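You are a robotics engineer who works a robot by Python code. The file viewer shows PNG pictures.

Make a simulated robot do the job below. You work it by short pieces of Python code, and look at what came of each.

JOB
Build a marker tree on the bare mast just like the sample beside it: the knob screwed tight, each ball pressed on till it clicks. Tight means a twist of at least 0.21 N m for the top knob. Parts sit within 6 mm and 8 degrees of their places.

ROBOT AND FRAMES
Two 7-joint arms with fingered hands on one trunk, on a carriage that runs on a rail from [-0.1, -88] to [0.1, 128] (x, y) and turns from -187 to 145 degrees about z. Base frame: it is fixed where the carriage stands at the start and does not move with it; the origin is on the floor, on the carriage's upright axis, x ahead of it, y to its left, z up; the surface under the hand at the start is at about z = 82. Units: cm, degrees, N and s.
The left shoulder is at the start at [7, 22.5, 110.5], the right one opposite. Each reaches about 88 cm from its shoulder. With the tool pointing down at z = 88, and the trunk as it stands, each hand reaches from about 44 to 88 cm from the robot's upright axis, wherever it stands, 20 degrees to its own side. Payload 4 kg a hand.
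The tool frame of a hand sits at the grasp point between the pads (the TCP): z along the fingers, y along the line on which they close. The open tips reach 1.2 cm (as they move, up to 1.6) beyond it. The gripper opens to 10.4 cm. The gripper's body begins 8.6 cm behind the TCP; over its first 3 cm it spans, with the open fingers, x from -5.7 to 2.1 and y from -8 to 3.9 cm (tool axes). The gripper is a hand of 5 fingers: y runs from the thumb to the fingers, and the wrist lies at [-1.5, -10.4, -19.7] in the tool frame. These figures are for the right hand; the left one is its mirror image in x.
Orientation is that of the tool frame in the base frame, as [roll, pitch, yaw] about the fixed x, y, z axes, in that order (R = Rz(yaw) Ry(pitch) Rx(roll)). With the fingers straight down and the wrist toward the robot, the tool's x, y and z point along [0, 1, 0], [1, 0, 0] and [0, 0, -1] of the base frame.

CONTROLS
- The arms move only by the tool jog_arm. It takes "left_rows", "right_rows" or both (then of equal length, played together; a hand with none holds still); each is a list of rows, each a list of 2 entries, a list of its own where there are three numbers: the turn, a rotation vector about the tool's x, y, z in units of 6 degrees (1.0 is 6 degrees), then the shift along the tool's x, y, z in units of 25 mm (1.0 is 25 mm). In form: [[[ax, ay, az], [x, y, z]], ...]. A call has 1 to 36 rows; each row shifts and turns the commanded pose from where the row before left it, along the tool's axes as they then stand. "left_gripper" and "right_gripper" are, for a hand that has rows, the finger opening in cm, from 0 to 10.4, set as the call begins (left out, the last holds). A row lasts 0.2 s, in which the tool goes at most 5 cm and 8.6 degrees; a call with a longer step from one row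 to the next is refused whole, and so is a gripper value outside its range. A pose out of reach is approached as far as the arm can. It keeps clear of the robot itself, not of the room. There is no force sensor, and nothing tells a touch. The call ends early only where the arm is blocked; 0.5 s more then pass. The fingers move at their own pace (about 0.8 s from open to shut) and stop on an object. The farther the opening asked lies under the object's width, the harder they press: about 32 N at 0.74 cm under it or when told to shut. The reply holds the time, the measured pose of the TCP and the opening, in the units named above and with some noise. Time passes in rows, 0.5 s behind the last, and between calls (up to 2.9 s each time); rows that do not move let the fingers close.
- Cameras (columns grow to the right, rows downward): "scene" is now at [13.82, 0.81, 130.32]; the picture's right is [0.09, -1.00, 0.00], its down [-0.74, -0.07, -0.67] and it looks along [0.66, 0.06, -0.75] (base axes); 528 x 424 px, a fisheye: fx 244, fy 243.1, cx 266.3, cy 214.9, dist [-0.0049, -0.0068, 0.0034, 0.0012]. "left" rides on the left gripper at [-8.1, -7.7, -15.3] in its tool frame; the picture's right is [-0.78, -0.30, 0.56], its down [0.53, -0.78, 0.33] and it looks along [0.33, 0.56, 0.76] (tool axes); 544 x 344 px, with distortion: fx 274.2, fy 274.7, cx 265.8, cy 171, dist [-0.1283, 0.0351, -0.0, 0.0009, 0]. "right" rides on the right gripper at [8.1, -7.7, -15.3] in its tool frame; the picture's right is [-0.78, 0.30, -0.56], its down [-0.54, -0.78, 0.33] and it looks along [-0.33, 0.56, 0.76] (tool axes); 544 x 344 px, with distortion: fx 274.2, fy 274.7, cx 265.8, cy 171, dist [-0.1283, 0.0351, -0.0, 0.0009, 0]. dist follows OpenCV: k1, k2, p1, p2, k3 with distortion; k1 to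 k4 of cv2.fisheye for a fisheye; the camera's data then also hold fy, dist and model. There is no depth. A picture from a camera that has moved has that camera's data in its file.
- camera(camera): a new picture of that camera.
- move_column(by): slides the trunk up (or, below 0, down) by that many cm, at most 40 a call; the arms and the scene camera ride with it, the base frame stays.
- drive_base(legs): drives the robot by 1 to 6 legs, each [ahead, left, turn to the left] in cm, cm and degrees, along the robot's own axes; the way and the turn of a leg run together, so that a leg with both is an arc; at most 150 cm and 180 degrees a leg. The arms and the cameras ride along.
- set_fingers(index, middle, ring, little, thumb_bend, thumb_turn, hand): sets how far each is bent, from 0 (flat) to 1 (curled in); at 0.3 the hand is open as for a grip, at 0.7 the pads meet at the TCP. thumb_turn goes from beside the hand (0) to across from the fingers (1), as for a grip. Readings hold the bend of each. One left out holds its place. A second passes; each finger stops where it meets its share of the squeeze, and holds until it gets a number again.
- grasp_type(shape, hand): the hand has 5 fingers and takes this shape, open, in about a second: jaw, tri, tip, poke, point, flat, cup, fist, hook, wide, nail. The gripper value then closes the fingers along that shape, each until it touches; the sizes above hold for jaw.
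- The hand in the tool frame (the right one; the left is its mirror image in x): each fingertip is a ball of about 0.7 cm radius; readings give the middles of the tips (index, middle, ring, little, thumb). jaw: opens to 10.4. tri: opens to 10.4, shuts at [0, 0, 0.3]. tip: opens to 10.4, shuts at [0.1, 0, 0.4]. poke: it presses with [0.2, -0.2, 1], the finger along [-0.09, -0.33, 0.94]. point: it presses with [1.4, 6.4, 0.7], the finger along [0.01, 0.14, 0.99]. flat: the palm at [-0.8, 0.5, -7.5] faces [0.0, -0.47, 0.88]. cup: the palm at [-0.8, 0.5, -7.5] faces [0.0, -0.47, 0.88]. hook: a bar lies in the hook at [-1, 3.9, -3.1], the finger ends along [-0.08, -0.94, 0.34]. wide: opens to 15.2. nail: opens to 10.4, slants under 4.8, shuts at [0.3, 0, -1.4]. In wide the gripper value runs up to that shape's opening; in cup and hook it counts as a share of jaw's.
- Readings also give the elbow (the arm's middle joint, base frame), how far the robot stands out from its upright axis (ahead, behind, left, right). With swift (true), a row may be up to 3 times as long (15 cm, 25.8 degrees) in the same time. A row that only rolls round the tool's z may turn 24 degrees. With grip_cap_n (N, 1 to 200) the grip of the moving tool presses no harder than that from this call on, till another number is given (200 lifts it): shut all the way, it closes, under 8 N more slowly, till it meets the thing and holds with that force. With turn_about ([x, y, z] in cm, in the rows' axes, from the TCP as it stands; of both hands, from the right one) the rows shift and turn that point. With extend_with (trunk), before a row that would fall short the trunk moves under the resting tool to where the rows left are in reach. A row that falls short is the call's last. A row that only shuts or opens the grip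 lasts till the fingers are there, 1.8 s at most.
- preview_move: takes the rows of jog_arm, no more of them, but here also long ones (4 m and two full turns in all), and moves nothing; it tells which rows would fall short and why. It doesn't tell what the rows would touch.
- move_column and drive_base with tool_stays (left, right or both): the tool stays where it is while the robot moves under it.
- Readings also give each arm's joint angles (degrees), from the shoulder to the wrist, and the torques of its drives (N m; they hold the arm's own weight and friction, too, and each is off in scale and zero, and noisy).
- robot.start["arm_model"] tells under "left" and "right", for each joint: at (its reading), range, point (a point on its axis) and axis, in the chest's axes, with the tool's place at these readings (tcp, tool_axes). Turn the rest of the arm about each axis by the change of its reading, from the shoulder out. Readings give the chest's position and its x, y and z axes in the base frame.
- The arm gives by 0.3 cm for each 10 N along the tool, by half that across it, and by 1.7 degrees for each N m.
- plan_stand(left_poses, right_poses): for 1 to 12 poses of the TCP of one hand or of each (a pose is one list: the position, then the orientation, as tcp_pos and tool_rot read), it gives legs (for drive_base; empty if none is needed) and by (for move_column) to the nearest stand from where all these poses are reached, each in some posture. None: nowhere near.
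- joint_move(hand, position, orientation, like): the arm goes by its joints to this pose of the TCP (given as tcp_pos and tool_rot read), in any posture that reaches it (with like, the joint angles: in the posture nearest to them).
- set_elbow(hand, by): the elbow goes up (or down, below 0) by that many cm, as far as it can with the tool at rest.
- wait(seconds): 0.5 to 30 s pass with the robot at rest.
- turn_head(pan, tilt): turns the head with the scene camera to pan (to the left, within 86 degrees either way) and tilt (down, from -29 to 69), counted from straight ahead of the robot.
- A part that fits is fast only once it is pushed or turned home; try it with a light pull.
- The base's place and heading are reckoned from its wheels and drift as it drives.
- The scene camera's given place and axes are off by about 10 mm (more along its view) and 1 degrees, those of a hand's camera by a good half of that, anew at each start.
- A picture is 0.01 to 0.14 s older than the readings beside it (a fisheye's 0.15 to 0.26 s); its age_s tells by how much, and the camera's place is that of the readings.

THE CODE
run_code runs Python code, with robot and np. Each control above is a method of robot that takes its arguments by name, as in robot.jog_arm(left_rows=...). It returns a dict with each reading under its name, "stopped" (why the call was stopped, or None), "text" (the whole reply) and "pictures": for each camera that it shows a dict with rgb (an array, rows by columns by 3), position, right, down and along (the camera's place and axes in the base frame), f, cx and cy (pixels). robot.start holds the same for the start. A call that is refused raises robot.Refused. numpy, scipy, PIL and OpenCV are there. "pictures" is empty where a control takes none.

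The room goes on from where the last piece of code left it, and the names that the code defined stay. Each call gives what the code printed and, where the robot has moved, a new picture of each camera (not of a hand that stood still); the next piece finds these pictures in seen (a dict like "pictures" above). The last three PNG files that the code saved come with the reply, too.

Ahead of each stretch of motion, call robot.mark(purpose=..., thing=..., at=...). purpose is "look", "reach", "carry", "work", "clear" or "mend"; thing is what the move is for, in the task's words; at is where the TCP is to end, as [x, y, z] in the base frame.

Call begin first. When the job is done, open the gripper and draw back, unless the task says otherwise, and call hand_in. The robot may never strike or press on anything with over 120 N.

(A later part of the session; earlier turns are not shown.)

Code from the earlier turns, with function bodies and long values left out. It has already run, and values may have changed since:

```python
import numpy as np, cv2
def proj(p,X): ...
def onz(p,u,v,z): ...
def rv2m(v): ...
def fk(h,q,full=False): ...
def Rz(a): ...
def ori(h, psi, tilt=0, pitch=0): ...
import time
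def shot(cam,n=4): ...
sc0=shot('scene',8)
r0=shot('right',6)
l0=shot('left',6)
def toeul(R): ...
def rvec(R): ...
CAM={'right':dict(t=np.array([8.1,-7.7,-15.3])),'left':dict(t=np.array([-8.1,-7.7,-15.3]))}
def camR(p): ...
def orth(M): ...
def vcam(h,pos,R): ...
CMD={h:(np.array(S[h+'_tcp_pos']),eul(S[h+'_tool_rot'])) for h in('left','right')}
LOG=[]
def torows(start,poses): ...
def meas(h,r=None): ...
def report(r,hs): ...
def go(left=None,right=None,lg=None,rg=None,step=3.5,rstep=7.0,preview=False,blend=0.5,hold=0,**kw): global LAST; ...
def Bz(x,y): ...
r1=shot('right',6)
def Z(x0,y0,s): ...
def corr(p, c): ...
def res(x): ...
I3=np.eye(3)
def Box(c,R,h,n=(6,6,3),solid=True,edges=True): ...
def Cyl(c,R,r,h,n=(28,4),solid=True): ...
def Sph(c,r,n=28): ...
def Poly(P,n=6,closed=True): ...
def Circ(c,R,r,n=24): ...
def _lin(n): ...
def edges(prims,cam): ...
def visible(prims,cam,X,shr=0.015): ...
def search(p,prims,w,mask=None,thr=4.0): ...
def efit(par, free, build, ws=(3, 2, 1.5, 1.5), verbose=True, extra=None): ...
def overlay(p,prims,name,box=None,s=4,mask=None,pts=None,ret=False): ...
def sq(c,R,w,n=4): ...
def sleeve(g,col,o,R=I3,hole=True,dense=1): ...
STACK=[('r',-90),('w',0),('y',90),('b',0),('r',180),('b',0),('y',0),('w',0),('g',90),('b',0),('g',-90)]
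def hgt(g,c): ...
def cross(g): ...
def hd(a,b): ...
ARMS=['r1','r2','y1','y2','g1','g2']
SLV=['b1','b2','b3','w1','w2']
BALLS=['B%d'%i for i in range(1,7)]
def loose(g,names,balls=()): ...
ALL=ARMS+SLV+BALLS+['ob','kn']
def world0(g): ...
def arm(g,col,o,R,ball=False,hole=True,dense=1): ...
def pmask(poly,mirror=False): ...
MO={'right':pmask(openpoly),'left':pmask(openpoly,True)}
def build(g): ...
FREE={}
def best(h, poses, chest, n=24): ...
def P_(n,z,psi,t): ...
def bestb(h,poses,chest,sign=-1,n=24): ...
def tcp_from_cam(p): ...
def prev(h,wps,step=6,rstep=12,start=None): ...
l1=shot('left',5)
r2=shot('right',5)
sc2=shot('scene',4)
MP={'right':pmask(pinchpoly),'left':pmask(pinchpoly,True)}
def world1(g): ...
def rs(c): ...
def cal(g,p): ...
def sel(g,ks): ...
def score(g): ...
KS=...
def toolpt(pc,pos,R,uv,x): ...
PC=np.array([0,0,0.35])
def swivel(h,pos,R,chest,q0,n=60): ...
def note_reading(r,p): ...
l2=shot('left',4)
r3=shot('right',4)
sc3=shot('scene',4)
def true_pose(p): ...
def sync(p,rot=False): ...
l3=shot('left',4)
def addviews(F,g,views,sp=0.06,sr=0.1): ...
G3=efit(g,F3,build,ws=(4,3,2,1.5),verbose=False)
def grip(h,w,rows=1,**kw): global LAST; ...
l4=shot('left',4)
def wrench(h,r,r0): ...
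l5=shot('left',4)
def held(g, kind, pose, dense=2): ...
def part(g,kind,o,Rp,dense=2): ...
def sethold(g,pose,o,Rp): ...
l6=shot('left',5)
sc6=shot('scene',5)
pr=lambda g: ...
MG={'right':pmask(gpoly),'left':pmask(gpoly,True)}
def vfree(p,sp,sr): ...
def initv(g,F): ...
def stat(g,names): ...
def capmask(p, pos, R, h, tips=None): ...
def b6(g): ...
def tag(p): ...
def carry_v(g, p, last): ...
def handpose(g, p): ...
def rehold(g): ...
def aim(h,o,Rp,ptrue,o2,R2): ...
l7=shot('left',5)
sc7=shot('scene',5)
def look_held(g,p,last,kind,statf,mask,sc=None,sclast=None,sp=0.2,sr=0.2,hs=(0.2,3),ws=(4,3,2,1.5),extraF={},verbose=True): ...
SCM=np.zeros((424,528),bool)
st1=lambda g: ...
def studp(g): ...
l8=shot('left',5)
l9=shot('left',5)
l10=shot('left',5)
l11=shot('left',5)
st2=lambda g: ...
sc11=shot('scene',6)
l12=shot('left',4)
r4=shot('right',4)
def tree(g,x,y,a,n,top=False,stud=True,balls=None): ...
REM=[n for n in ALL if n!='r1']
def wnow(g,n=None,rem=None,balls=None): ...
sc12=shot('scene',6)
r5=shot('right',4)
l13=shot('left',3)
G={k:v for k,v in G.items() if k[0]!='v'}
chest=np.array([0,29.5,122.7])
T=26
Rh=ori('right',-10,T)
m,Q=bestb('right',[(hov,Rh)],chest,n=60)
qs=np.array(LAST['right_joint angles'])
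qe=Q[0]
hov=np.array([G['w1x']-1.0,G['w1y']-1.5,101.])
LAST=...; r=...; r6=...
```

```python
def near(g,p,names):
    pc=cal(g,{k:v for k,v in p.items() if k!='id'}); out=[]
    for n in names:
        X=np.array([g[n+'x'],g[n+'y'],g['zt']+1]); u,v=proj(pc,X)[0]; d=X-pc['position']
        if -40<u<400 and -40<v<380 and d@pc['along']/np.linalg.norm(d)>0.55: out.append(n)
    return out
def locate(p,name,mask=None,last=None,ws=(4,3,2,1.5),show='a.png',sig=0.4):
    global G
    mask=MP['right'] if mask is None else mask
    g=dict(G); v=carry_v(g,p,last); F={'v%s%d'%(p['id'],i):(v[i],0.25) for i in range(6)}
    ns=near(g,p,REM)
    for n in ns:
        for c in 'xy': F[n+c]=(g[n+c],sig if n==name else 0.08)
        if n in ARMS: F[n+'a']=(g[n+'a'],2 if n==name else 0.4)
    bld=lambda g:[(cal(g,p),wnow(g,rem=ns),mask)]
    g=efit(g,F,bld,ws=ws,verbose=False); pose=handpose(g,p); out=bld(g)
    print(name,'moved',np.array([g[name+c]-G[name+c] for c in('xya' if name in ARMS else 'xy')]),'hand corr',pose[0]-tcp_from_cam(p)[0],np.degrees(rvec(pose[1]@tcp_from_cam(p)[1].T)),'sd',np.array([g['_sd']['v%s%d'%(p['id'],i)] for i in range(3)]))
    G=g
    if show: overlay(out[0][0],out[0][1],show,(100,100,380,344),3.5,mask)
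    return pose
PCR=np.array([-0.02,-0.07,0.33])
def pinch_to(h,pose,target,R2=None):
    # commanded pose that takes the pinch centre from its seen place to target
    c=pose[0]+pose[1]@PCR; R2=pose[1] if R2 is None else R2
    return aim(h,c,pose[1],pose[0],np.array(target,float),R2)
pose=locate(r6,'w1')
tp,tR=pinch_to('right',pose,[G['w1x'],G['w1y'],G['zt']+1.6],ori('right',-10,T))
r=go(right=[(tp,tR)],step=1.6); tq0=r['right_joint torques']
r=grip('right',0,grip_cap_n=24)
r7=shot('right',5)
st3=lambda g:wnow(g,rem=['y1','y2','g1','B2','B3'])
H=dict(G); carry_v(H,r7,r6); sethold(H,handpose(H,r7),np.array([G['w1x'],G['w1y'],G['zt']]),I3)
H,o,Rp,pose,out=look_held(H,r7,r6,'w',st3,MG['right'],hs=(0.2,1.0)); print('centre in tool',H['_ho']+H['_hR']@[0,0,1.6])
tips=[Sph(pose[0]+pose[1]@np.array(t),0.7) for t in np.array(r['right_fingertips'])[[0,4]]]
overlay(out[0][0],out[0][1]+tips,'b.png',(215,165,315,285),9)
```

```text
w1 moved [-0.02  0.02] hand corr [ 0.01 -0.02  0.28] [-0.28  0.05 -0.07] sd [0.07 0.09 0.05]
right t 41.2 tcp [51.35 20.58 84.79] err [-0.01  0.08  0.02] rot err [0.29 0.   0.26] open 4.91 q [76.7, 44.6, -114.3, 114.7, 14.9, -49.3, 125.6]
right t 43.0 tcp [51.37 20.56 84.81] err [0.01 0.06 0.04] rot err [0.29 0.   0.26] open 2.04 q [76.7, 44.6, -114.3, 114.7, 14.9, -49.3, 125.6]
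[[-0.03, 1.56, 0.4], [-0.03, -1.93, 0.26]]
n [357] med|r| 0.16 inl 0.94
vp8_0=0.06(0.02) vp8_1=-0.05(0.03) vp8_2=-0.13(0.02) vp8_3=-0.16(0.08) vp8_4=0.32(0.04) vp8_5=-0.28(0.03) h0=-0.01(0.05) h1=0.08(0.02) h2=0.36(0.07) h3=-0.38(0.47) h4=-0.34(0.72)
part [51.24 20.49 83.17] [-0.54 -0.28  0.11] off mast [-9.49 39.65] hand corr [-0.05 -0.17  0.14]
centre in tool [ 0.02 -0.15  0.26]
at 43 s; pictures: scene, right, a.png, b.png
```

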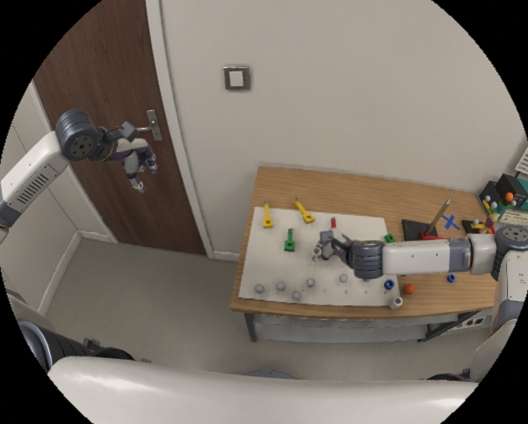

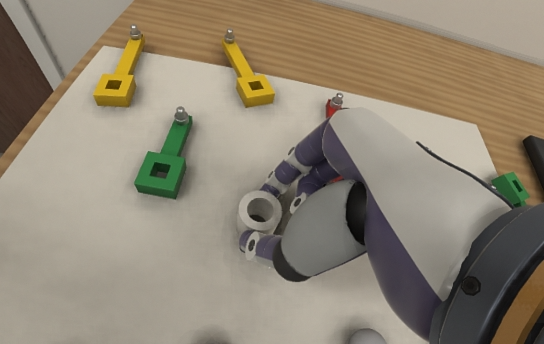

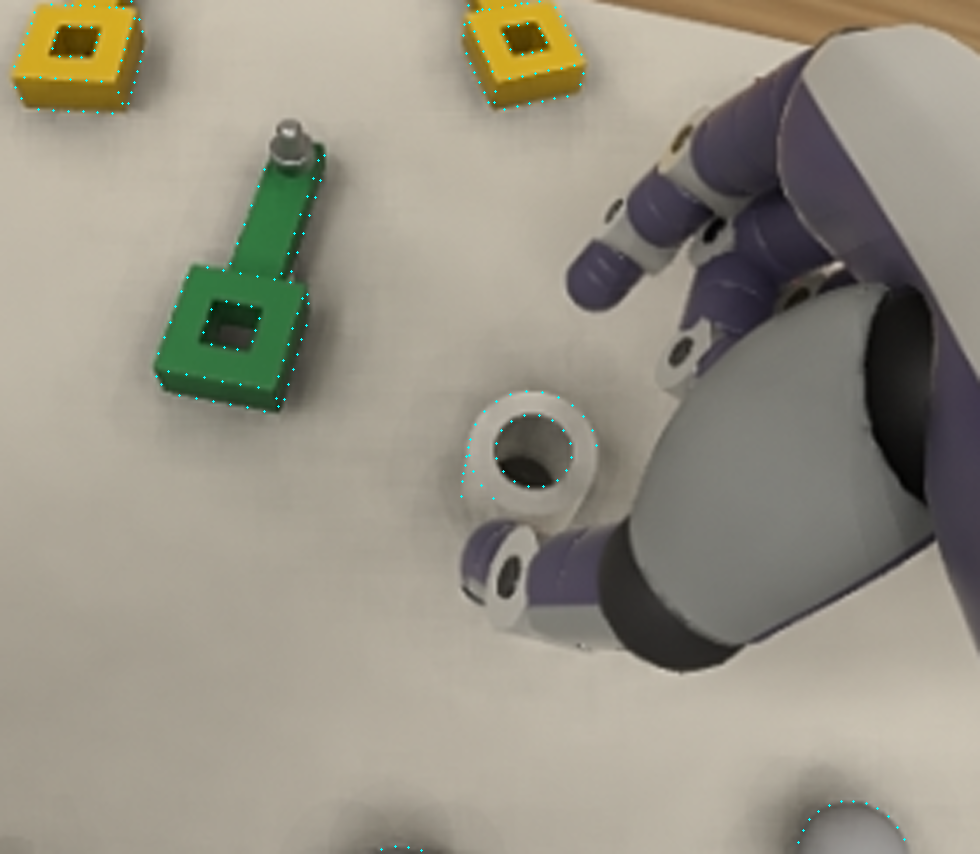

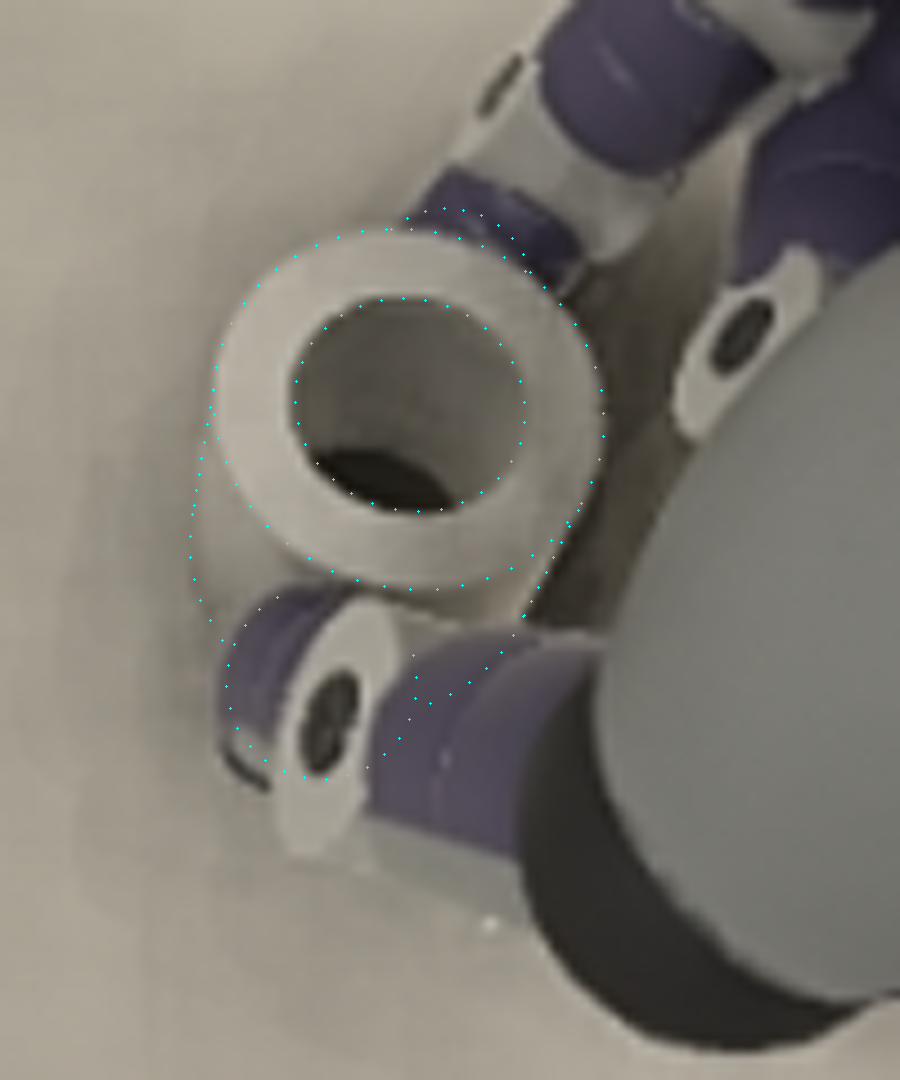

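```python
# sleeve radii from this close view, with the sleeve known to stand on the table
g=dict(G); carry_v(g,r7,r6)
F={**{'v%s%d'%(r7['id'],i):(g['v%s%d'%(r7['id'],i)],0.1) for i in range(6)},'w1x':(G['w1x'],.3),'w1y':(G['w1y'],.3),'so':(1.45,.1),'si':(.86,.1)}
g=efit(g,F,lambda g:[(cal(g,r7),st3(g)+sleeve(g,'w',np.array([g['w1x'],g['w1y'],g['zt']]),dense=2),MG['right'])],ws=(4,3,2,1.5))
G['so'],G['si']=g['so'],g['si']; H=dict(g); pose=handpose(H,r7); o=np.array([g['w1x'],g['w1y'],g['zt']]); sethold(H,pose,o,I3); print(H['_ho']+H['_hR']@[0,0,1.6])
REM.remove('w1')
M=np.array([G['mx'],G['my'],0]); zsh=G['zt']+G['ph']+G['mh']; ztop=zsh+G['sh']
def zstack(n): return G['zt']+G['ph']+sum(hgt(G,c) for c,_ in STACK[:n])
tp,tR=aim('right',o,I3,pose[0],M+[0,0,ztop+1.0],Rz(4))
robot.mark(purpose='carry',thing='white sleeve',at=(tp-[0,0,ztop+1-zstack(1)]).tolist())
p0,R0_=CMD['right']
r=go(right=[(p0+[0,0,3],R0_,2.0),(tp+[-1.5,10,1.0],tR,4.2),(tp,tR,2.5)])
r8=shot('right',5); sc13=shot('scene',4)
st4=lambda g:wnow(g,rem=[n for n in REM if n in('g2','b1','kn','r2','b3','y1','b2')])
H,o,Rp,pose,out=look_held(H,r8,r7,'w',st4,MG['right'],sp=0.3,sr=0.3,hs=(0.08,3),ws=(5,4,3,2,1.5))
overlay(out[0][0],out[0][1],'a.png',(0,60,400,344),3.3,MG['right'])
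```

```text
n [357] med|r| 0.14 inl 0.95
vp8_0=0.06(0.02) vp8_1=-0.05(0.03) vp8_2=-0.13(0.02) vp8_3=-0.16(0.06) vp8_4=0.31(0.04) vp8_5=-0.26(0.03) w1x=51.32(0.01) w1y=20.50(0.01) so=1.46(0.01) si=0.89(0.01)
[-0.07 -0.05  0.46]
right t 46.7 tcp [ 60.79 -19.22 106.58] err [ 0.02 -0.06  0.03] rot err [-0.12 -0.03 -0.38] open 2.01 q [107.2, 74.7, -111.5, 73.8, 120.1, -48.1, 3.1]
n [407] med|r| 0.21 inl 0.80
vp9_0=-0.20(0.07) vp9_1=0.04(0.10) vp9_2=-0.23(0.07) vp9_3=0.32(0.16) vp9_4=0.35(0.10) vp9_5=0.24(0.05) h0=-0.01(0.04) h1=-0.02(0.02) h2=-0.01(0.05) h3=-0.40(0.38) h4=0.55(0.67)
part [ 60.76 -18.98 104.69] [-0.46  0.06  3.29] off mast [0.04 0.18] hand corr [-0.08  0.12  0.2 ]
at 47 s; pictures: scene, right, a.png
```

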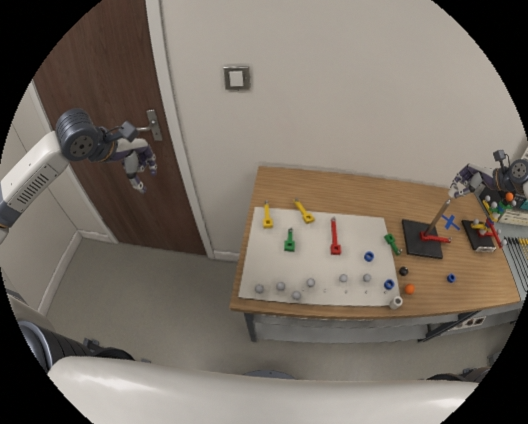

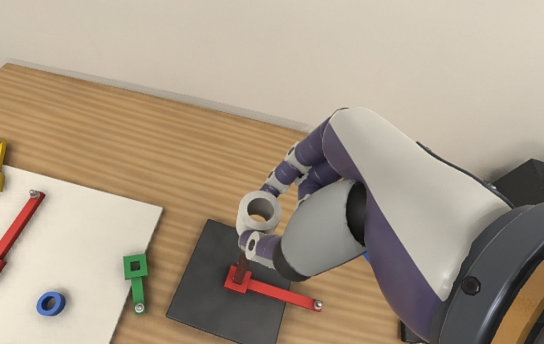

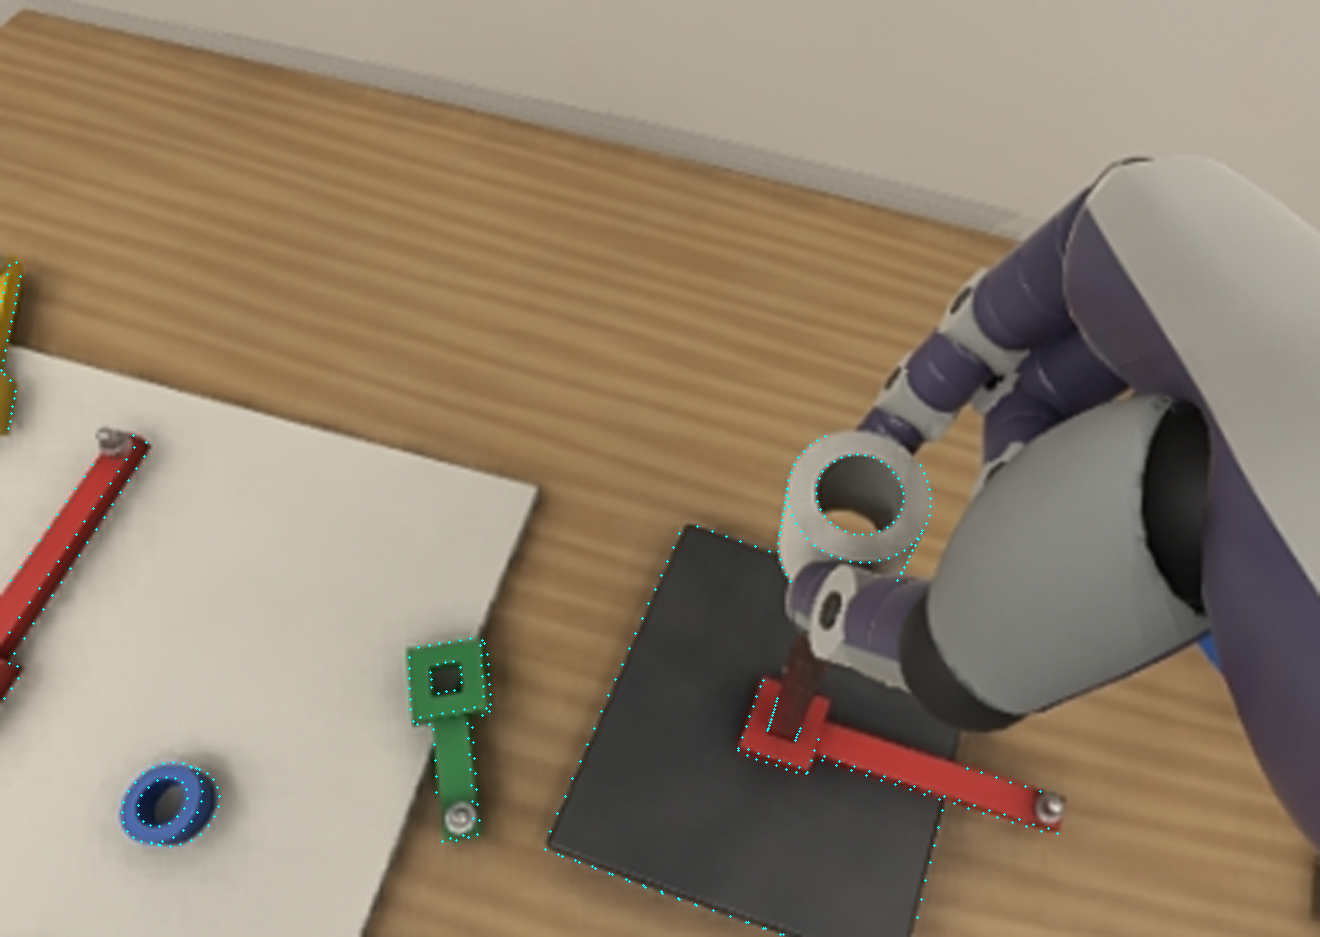

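```python
def thread(h,o,Rp,pose,Rt,depth=1.2,off=(0,0)):
    tp,tR=aim(h,o,Rp,pose[0],M+[off[0],off[1],ztop+0.2],Rt)
    return go(**{h:[(tp,tR,0.9),(tp-[0,0,ztop+0.2-zsh+depth],tR,0.8)]},blend=0,rstep=4)
def tips(r,h='right'): return np.array(r[h+'_fingertips'])[[0,4]].tolist()
print(LAST['right_joint torques'])
r=thread('right',o,Rp,pose,Rz(toeul(Rp)[2]),1.4); print(r['right_joint torques'],tips(r))
r9=shot('right',5)
H,o,Rp,pose,out=look_held(H,r9,r8,'w',st4,MG['right'],sp=0.1,sr=0.15,hs=(0.1,3),ws=(3,2,1.5))
overlay(out[0][0],studp(H)+part(H,'w',o,Rp),'a.png',(215,165,315,265),9)
```

```text
[12.99, -5.49, 6.75, -0.5, 0.45, 0.81, -0.19]
right t 48.3 tcp [ 60.65 -19.33 102.73] err [-0.07  0.02  0.09] rot err [-0.08  0.04  0.26] open 2.01 q [101.1, 74.5, -110.7, 72.7, 124.0, -44.1, -1.9]
[13.23, -3.5, 6.57, -0.54, 0.52, 0.72, -0.23] [[-0.03, 1.56, 0.4], [-0.03, -1.93, 0.26]]
n [355] med|r| 0.21 inl 0.80
vp10_0=-0.23(0.04) vp10_1=0.02(0.05) vp10_2=-0.21(0.05) vp10_3=0.44(0.08) vp10_4=0.51(0.07) vp10_5=0.23(0.04) h0=0.00(0.04) h1=0.01(0.01) h2=-0.01(0.06) h3=0.38(0.35) h4=0.03(0.65)
part [ 60.67 -19.13 100.8 ] [ 0.33 -0.04  3.67] off mast [-0.06  0.02] hand corr [-0.02  0.11  0.21]
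at 48 s; pictures: scene, right, a.png
```

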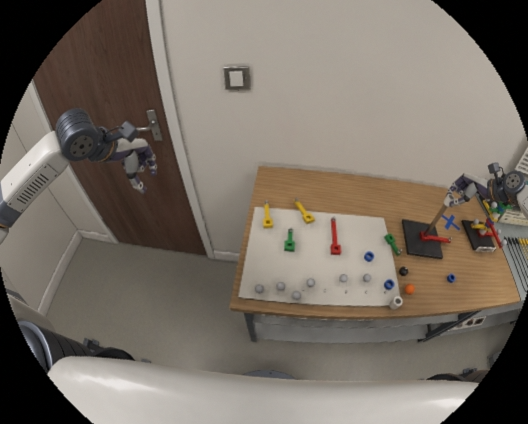

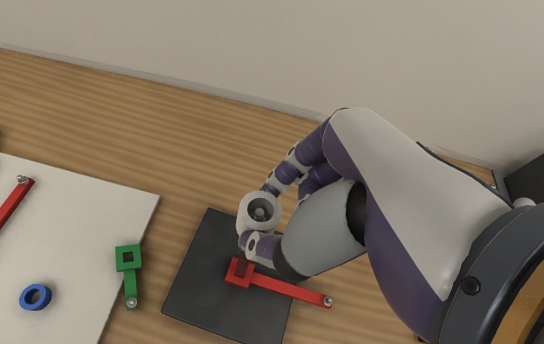

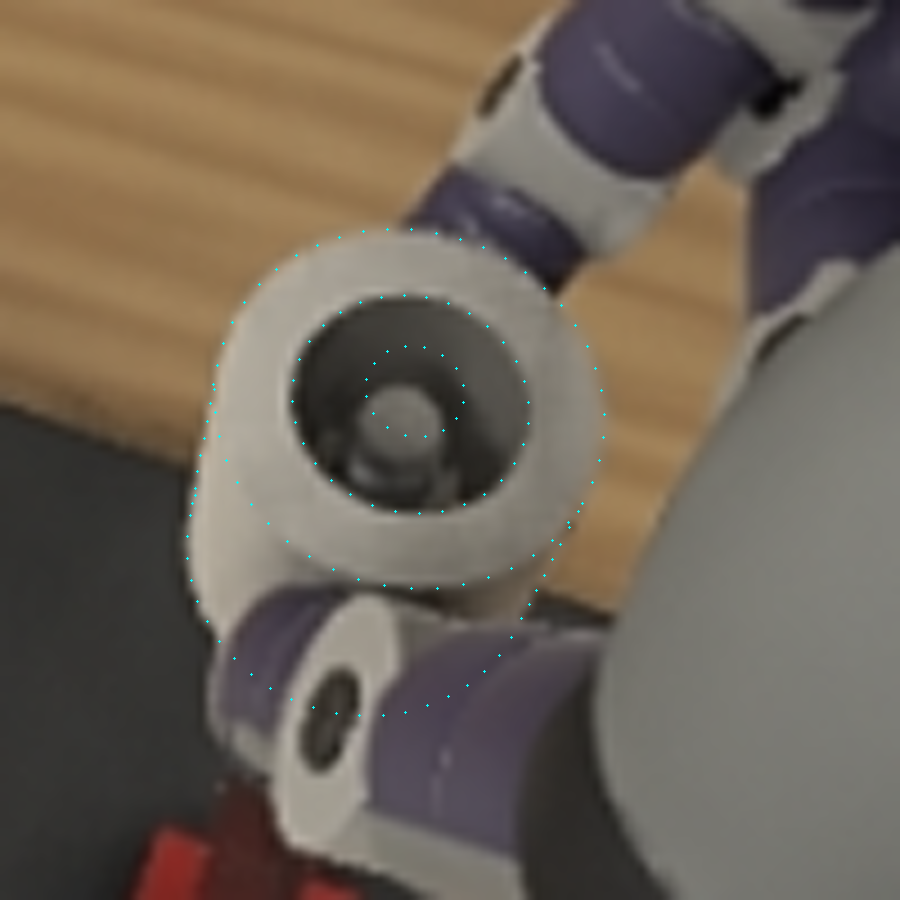

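```python
def look_held(g,p,last,kind,statf,mask,sc=None,sclast=None,sp=0.2,sr=0.2,hs=(0.2,3),ws=(4,3,2,1.5),extraF={},verbose=False,stud=None,v0=None):
    g=dict(g); v=carry_v(g,p,last)
    if v0 is not None:
        Rc=orth(camR(p)); v=np.r_[Rc.T@v0[:3],Rc.T@v0[3:]]
        for i in range(6): g['v%s%d'%(p['id'],i)]=float(v[i])
    F={'v%s%d'%(p['id'],i):(v[i],sp if i<3 else sr) for i in range(6)}
    if kind: F.update({'h%d'%i:(0,hs[0] if i<3 else hs[1]) for i in range(6 if kind in 'ryg' else 5)})
    F.update(extraF)
    if sc is not None:
        v=carry_v(g,sc,sclast); F.update({'v%s%d'%(sc['id'],i):(v[i],0.2) for i in range(6)})
        ms=capmask(cal(g,sc),*handpose(g,p),p['cam'])|SCM
    def bld(g):
        P=statf(g)+(part(g,kind,*held(g,kind,handpose(g,p))) if kind else [])
        return [(cal(g,p),P,mask)]+([(cal(g,sc),P,ms)] if sc is not None else [])
    ex=None if stud is None else (lambda g:(proj(cal(g,p),[g['mx'],g['my'],g['zt']+g['ph']+g['mh']+g['sh']])[0]-stud)/0.15)
    g=efit(g,F,bld,ws=ws,verbose=verbose,extra=ex); out=bld(g); pose=handpose(g,p)
    hc=(pose[0]-tcp_from_cam(p)[0],np.degrees(rvec(pose[1]@tcp_from_cam(p)[1].T)))
    if kind:
        dh=np.array([g['h%d'%i] for i in range(6)]); rehold(g); o,Rp=held(g,kind,pose)
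        print('part',o,toeul(Rp),'off mast',o[:2]-[g['mx'],g['my']],'slip',dh,'hand corr',*hc)
        return g,o,Rp,pose,out
    print('hand corr',*hc); return g,None,None,pose,out
def vbase(g,p):
    Rc=orth(camR(p)); w=np.array([g['v%s%d'%(p['id'],i)] for i in range(6)]); return np.r_[Rc@w[:3],Rc@w[3:]]
H2,o,Rp,pose,out=look_held(H,r9,None,'w',st4,MG['right'],sp=0.3,sr=0.25,hs=(0.1,3),ws=(3,2,1.5),stud=np.array(Z(215,165,9)(400,427)),verbose=True)
overlay(out[0][0],out[0][1]+studp(H2),'a.png',(0,130,340,344),4,MG['right'])
```

```text
n [356] med|r| 0.23 inl 0.75
vp10_0=-0.03(0.02) vp10_1=-0.49(0.02) vp10_2=-0.02(0.05) vp10_3=-0.41(0.05) vp10_4=0.22(0.06) vp10_5=0.27(0.04) h0=0.00(0.04) h1=0.00(0.01) h2=-0.00(0.06) h3=0.02(0.35) h4=-0.01(0.65)
part [ 60.93 -19.17 100.82] [0.49 0.83 3.66] off mast [ 0.21 -0.02] slip [ 0.    0.   -0.    0.02 -0.01  0.  ] hand corr [0.27 0.06 0.23] [-0.11  0.34 -0.41]
at 48 s; pictures: a.png
```

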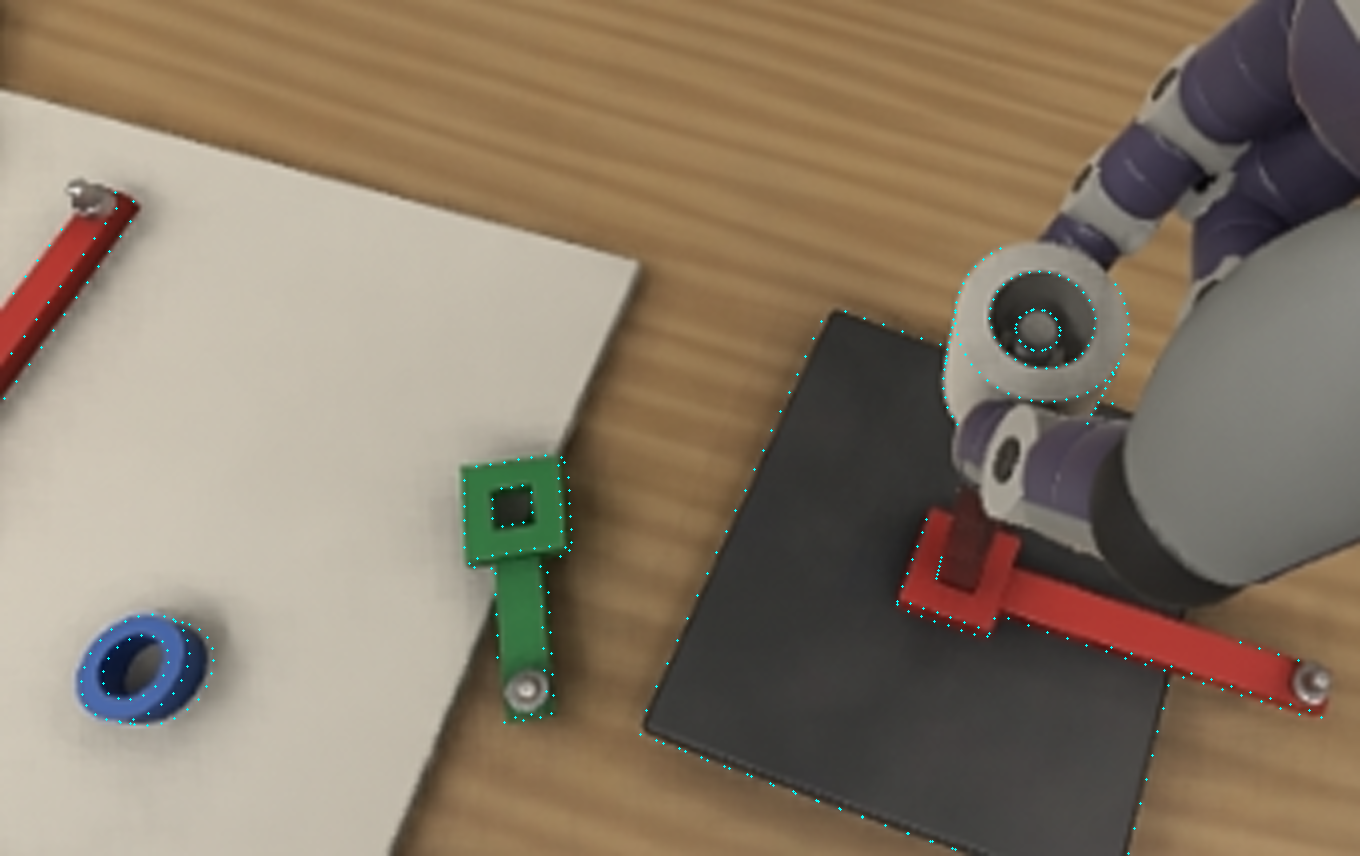

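```python
H=H2
p0,R0_=CMD['right']
r=go(right=[(p0+[-0.1,0,-0.8],R0_,1.0),(p0+[-0.1,0,-7],R0_,1.5)],blend=0); print(r['right_joint torques'],tips(r))
r10=shot('right',5)
H,o,Rp,pose,out=look_held(H,r10,r9,'w',st4,MG['right'],sp=0.2,sr=0.2,hs=(0.1,3),ws=(4,3,2,1.5))
overlay(out[0][0],out[0][1]+studp(H),'a.png',(100,90,400,344),4.5)
```

```text
right t 49.9 tcp [ 60.69 -19.26  95.82] err [0.07 0.09 0.18] rot err [-0.09 -0.05  0.22] open 2.0 q [93.7, 72.5, -113.6, 70.5, 133.0, -36.0, -10.9]
[11.86, -0.46, 5.64, -0.5, 0.41, 0.11, -0.37] [[-0.03, 1.56, 0.4], [-0.03, -1.93, 0.26]]
part [ 60.8  -19.16  94.07] [0.16 0.59 3.51] off mast [ 0.08 -0.  ] slip [ 0.02 -0.01  0.03 -0.42 -0.05  0.  ] hand corr [ 0.17 -0.1   0.52] [-0.03  0.36 -0.49]
at 50 s; pictures: scene, right, a.png
```

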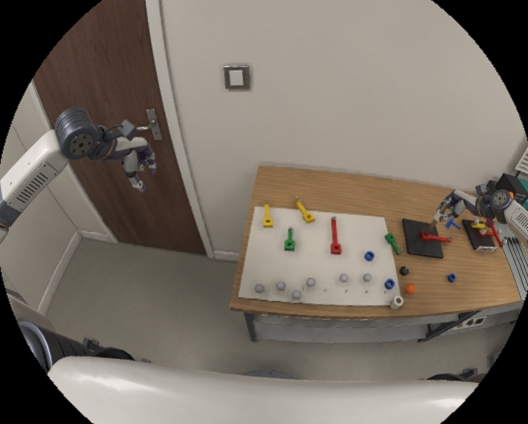

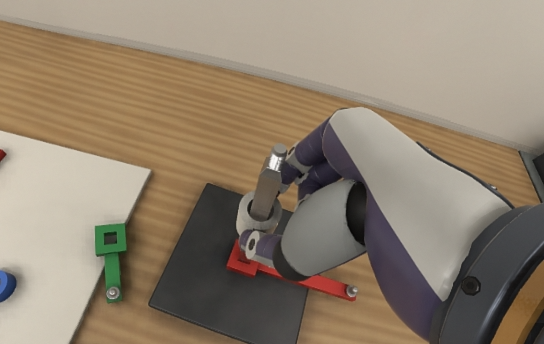

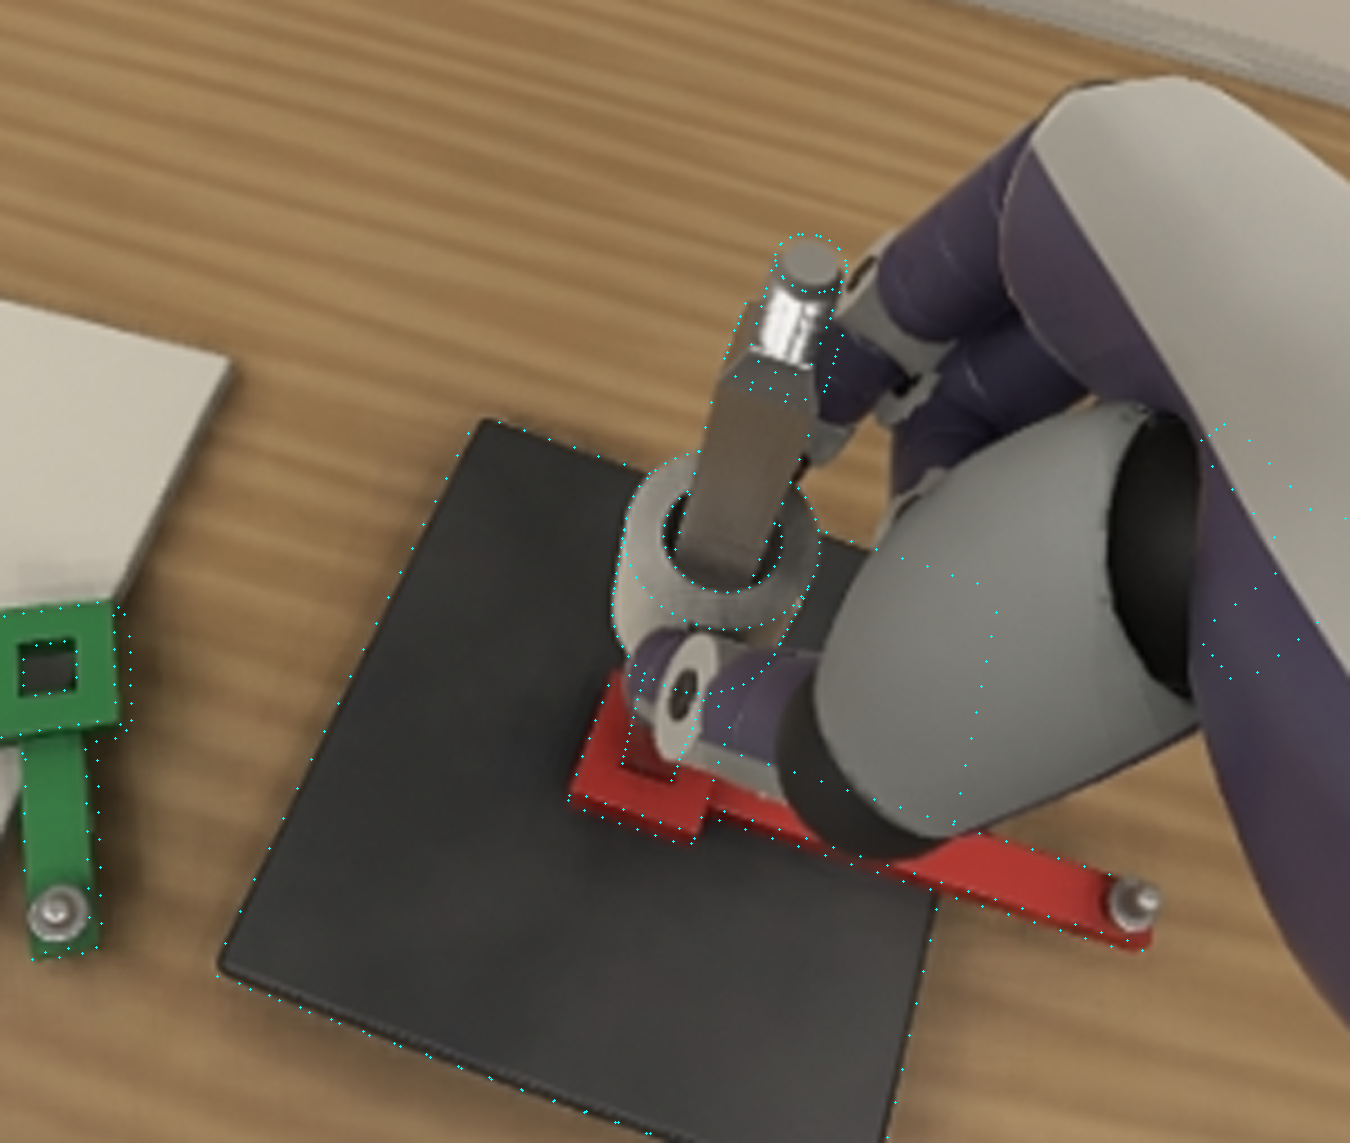

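```python
p0,R0_=CMD['right']; dz=o[2]-zstack(1)-0.25
r=go(right=[(p0+[-0.03,0,-dz+1],R0_,1.8),(p0+[-0.03,0,-dz],R0_,0.8)],blend=0); print(dz,r['right_joint torques'],tips(r))
r11=shot('right',5)
H,o,Rp,pose,out=look_held(H,r11,r10,'w',st4,MG['right'],sp=0.2,sr=0.2,hs=(0.1,3),ws=(4,3,2,1.5)); print(zstack(1))
overlay(out[0][0],out[0][1],'a.png',(0,0,400,344),3.4)
```

```text
right t 51.8 tcp [ 60.74 -19.31  87.5 ] err [0.15 0.04 0.11] rot err [-0.09 -0.05  0.12] open 2.01 q [78.5, 67.9, -108.3, 63.5, 145.5, -30.4, -25.1]
8.242465110073297 [12.7, 3.86, 4.95, -0.26, 0.28, 0.15, -0.31] [[0.18, 1.71, 0.42], [0.04, -1.84, 0.28]]
part [ 60.75 -19.17  85.96] [-0.13  0.65  3.66] off mast [ 0.03 -0.02] slip [ 0.01 -0.    0.06 -0.29 -0.04  0.  ] hand corr [0.14 0.06 0.54] [ 0.02  0.39 -0.32]
85.5770280655864
at 52 s; pictures: scene, right, a.png
```

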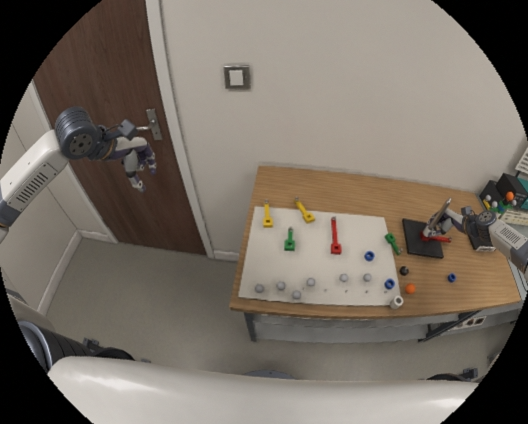

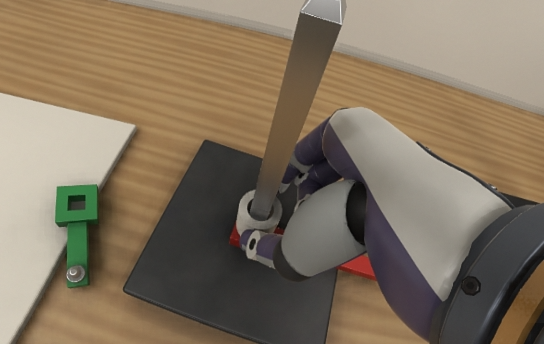

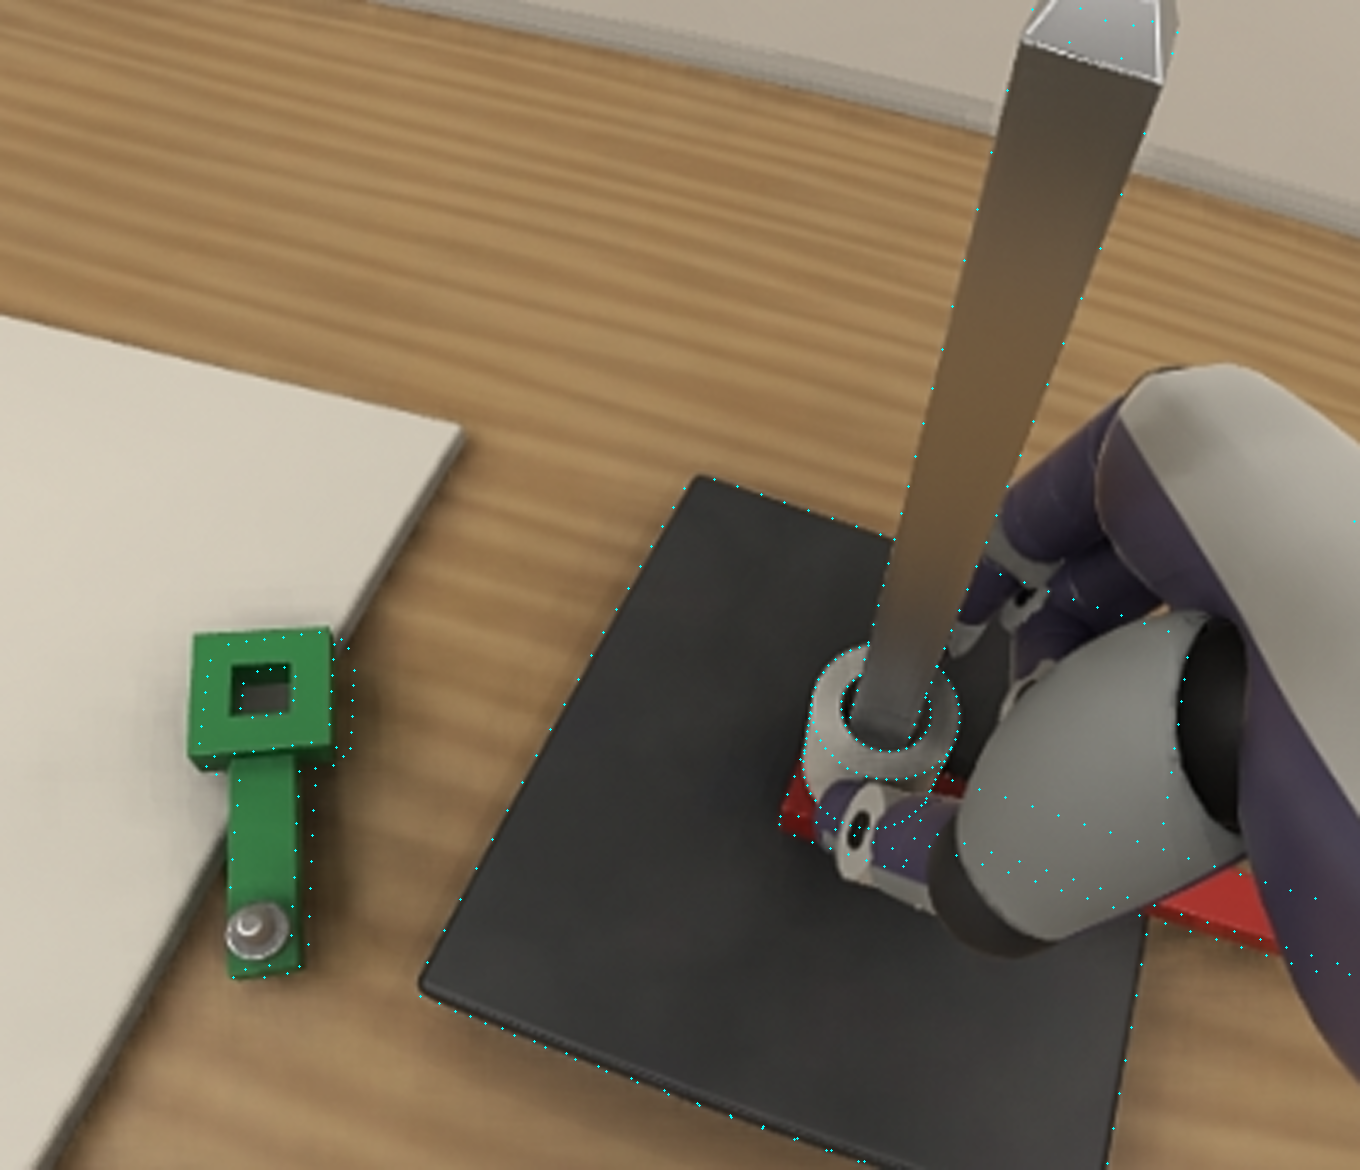

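```python
class Rec(dict):
    def __init__(s,*a): super().__init__(*a); s.used=set()
    def __getitem__(s,k): s.used.add(k); return dict.__getitem__(s,k)
    def get(s,k,d=None): s.used.add(k); return dict.get(s,k,d)
def cal(g,p):
    c=p['cam'][0]; v=np.array([g['c'+c+str(i)] for i in range(6)])
    if 'id' in p and 'v%s0'%p['id'] in g: v=v+np.array([g['v%s%d'%(p['id'],i)] for i in range(6)])
    q=corr(p,v)
    if p.get('stand',STAND) and 'dBx' in g:
        R=Rz(g['dBa']); c0=np.array([0,29.5,0.])
        q['position']=c0+R@(q['position']-c0)+[g['dBx'],g['dBy'],0]
        for k in('right','down','along'): q[k]=R@q[k]
    return q
STAND=1
for p in(sc0,r0,l0,r1,l1,r2,sc2,l2,r3,sc3,l3,l4,l5,l6,sc6,l7,sc7,l8,l9,l10,l11,r4,sc11,l12): p['stand']=0
OFFMAT=['b3','kn','ob']
def zof(g,n): return g['zt'] if n in OFFMAT else g['zm']
def loose(g,names,balls=()):
    P=[]
    for n in names:
        m='r1' if n=='q' else n
        o=np.array([g[n+'x'],g[n+'y'],zof(g,n)])
        if n=='g2': P+=arm(g,'g',o+[0,0,g['g2z']],Rz(g[n+'a'])@rv2m(np.radians([g['g2r'],g['g2p'],0])))
        elif m in ARMS: P+=arm(g,m[0],o,Rz(g[n+'a']),n in balls)
        elif n in SLV: P+=sleeve(g,n[0],o)
        elif n in BALLS: P.append(Sph(o+[0,0,g['gz']],g['br']))
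        elif n=='ob': P.append(Sph(o+[0,0,g['oz0']],g['orr']))
        elif n=='kn': P.append(Cyl(o+[0,0,g['kh']/2],I3,g['kr'],g['kh']/2))
    return P
def mat(g):
    return [Box([g['tx'],g['ty'],(g['zt']+g['zm'])/2],Rz(g['ta']),[g['tw'],g['tl'],(g['zm']-g['zt'])/2],(24,30,0))]
def tree(g,x,y,a,n,top=False,stud=True,balls=None):
    R=Rz(a); z=g['zt']+g['ph']; P=[Box([x,y,g['zt']+g['ph']/2],R,[g['pa'],g['pa'],g['ph']/2],(20,20,1))]
    if n<11:
        P.append(Box([x,y,z+(g['mh']-.45)/2],R,[g['mw'],g['mw'],(g['mh']-.45)/2],(2,2,30)))
        P.append(Box([x,y,z+g['mh']-.1],R,[.48,.48,.35],edges=False))
    if not top and stud: P.append(Cyl([x,y,z+g['mh']+g['sh']/2],R,g['sr'],g['sh']/2,(14,4)))
    for i,(c,d) in enumerate(STACK[:n]):
        o=np.array([x,y,z]); P+=sleeve(g,c,o,hole=False) if c in'wb' else arm(g,c,o,Rz(a+d),top if balls is None else i in balls,False); z+=hgt(g,c)
    if top: P+=[Cyl([x,y,z+g['kh']/2],R,g['kr'],g['kh']/2),Sph([x,y,z+g['oz']],g['orr'])]
    return P
def objs(n,names,balls=(),far=True):
    O=[lambda g:tree(g,g['mx'],g['my'],g['ma'],n,balls=balls),mat]+[(lambda g,k=k:loose(g,[k])) for k in names]
    return O+([lambda g:tree(g,g['sx'],g['sy'],g['sa'],11,True),cross] if far else [])
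def gfit(par,free,views,ws=(3,2,1.5),extra=None,sig=0.6):
    # views: (picture, [object functions], mask)
    par=dict(par); keys=list(free); ki={k:i for i,k in enumerate(keys)}
    for k in keys: par.setdefault(k,free[k][0])
    pr=np.array([free[k][0] for k in keys],float); sg=np.array([free[k][1] for k in keys],float)
    for w in ws:
        Js=[];rs=[];wts=[]; cache={}; med=[]
        def ev(f,k=None):
            if (f,k) not in cache:
                if k is None: rg=Rec(par); cache[f,k]=(f(rg),rg.used)
                else: cache[f,k]=(f({**par,k:par[k]+1e-3}),None)
            return cache[f,k]
        for p,O,mask in views:
            rg=Rec(par); pc=cal(rg,p); PR=[ev(f) for f in O]
            m=search(pc,[q for a,_ in PR for q in a],w,mask)
            if len(m['idx'])==0: med.append(0); continue
            EX=[edges(a,pc['position'])[0] if any(q['edges'] for q in a) else np.zeros((0,3)) for a,_ in PR]; X=np.vstack(EX)[m['idx']]; uv=proj(pc,X)
            r0_=((uv-m['q'])*m['n']).sum(1); J=np.zeros((len(r0_),len(keys)))
            for k in rg.used&set(keys): J[:,ki[k]]+=((proj(cal({**par,k:par[k]+1e-3},p),X)-uv)*m['n']).sum(1)/1e-3
            a0=0
            for f,(a,used),Ex in zip(O,PR,EX):
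                s=np.where((m['idx']>=a0)&(m['idx']<a0+len(Ex)))[0]
                if len(s):
                    for k in used&set(keys): J[s,ki[k]]+=((proj(pc,edges(ev(f,k)[0],pc['position'])[0][m['idx'][s]-a0])-uv[s])*m['n'][s]).sum(1)/1e-3
                a0+=len(Ex)
            Js.append(J); rs.append(r0_); wts.append(m['w']*(0.5 if p['cam']=='scene' else 1)); med.append(np.median(np.abs(r0_)))
        J=np.vstack(Js); r0_=np.concatenate(rs); wt=np.concatenate(wts); x=np.array([par[k] for k in keys]); dx=np.zeros(len(x))
        if extra is not None:
            e0=np.array(extra(par)); JE=np.stack([(np.array(extra({**par,k:par[k]+1e-3}))-e0)/1e-3 for k in keys],1)
        else: e0=np.zeros(1); JE=np.zeros((1,len(x)))
        for it in range(12):
            r=r0_+J@dx; c=max(0.35,w*0.4*(1-it/11)); ww=wt**2/(1+(r/c)**2)/sig**2
            Hs=J.T@(J*ww[:,None])+np.diag(1/sg**2)+JE.T@JE; dx=-np.linalg.solve(Hs,J.T@(ww*r0_)+(x-pr)/sg**2+JE.T@e0)
        for k,v in zip(keys,x+dx): par[k]=float(v)
    par['_sd']=dict(zip(keys,np.sqrt(np.diag(np.linalg.inv(Hs))))); par['_med']=np.round(med,2).tolist()
    return par
def prims(g,O): return [q for f in O for q in f(g)]
# mat corners from the head picture, as a start
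g={k:v for k,v in G.items() if k[0] not in 'v_h' or k in('hw','hh','hb','hwh')}
cs=np.array([onz(cal(g,sc11),*Z(135,175,5)(*uv),82.95) for uv in[(202,129),(838,180),(824,638),(35,526)]]); print(cs)
g.update(tx=cs[:,0].mean(),ty=cs[:,1].mean(),tw=(cs[0,0]+cs[1,0]-cs[2,0]-cs[3,0])/4,tl=(cs[0,1]+cs[3,1]-cs[1,1]-cs[2,1])/4,ta=0.,zm=82.95,zt=82.6,g2z=0.,g2r=0.,g2p=0.,dBx=0.,dBy=0.,dBa=0.)
for i in range(6): g['cr%d'%i]=G3['cr%d'%i]; g['cs%d'%i]=G3['cs%d'%i]
A0=objs(0,ALL); A1=objs(0,['q' if n=='r1' else n for n in ALL]); N1=[n for n in ALL if n!='r1']; A2=objs(0,N1); A3=objs(1,N1); A4=objs(1,[n for n in N1 if n!='w1'])
def pm(poly): return pmask(poly)
mred=MG['left']|pm([(245,195),(300,185),(415,158),(422,192),(302,232),(300,245),(250,250)]); mw_=MG['right']|pm([(232,185),(286,185),(286,250),(232,250)])
s11=np.zeros((424,528),bool); s11[:190,:165]=True; s11[:180,480:]=True
for p in(r4,sc11,l12,r5,sc12,l13): tag(p)
VW=[(sc0,A0,None),(r0,A0,MO['right']),(l0,A0,MO['left']),(r1,A0,MO['right']),(l1,A1,MP['left']),(r2,A1,MP['right']),(l3,A1,MP['left']),(l4,A1,MP['left']),(l6,A2,mred),(l10,A2,mred),(l11,A2,mred),(r4,A3,MP['right']),(sc11,A3,s11),(l12,A3,MP['left']),(r5,A3,MP['right']),(sc12,A3,None),(r6,A3,MP['right']),(r7,A4,mw_),(r8,A4,mw_),(r9,A4,mw_),(r10,A4,mw_),(r11,A4,mw_)]
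FG={k:v for k,v in FREE.items()}
FG.update(zt=(82.3,1),zm=(82.9,1),tx=(g['tx'],1),ty=(g['ty'],1),tw=(g['tw'],1),tl=(g['tl'],1),ta=(0,2),g2z=(0,.1),g2r=(0,3),g2p=(0,3),dBx=(0,.3),dBy=(0,.5),dBa=(0,.3))
for p,_,_ in VW: FG.update(vfree(p,0.08,0.1))
t0=time.time(); G5=gfit(g,FG,VW,ws=(5,4,3,2.5)); print(time.time()-t0,G5['_med'])
print(sel(G5,KS+'zm tx ty tw tl ta g2z g2r g2p dBx dBy dBa'.split()))
```

```text
[[68.98 40.84 82.95]
 [69.28 -5.23 82.95]
 [36.54 -5.49 82.95]
 [36.05 40.3  82.95]]
22.470771312713623 [0.27, 0.18, 0.12, 0.21, 0.15, 0.2, 0.13, 0.14, 0.22, 0.26, 0.33, 0.28, 0.26, 0.17, 0.15, 0.26, 0.12, 0.09, 0.12, 0.13, 0.16, 0.17]
zt=82.50 pa=7.42 Lr=11.50 Ly=8.51 Lg=5.52 hh=1.41 hb=1.41 hwh=2.84 mx=60.75 my=-19.11 ma=-5.85 qx=57.04 qy=3.19 qa=2.39 cs0=-0.62 cs1=0.06 cs2=-1.19 cs3=-0.46 cs4=-0.47 cs5=-0.92 cr0=0.27 cr1=0.30 cr2=-0.38 cr3=-0.05 cr4=0.72 cr5=0.68 cl0=-0.29 cl1=0.09 cl2=-0.68 cl3=-0.35 cl4=0.04 cl5=-0.24 zm=82.93 tx=52.81 ty=17.91 tw=16.41 tl=22.94 ta=-0.08 g2z=0.15 g2r=-13.30 g2p=6.69 dBx=0.11 dBy=0.17 dBa=-0.08
at 52 s; pictures: none, as the robot has not moved
```

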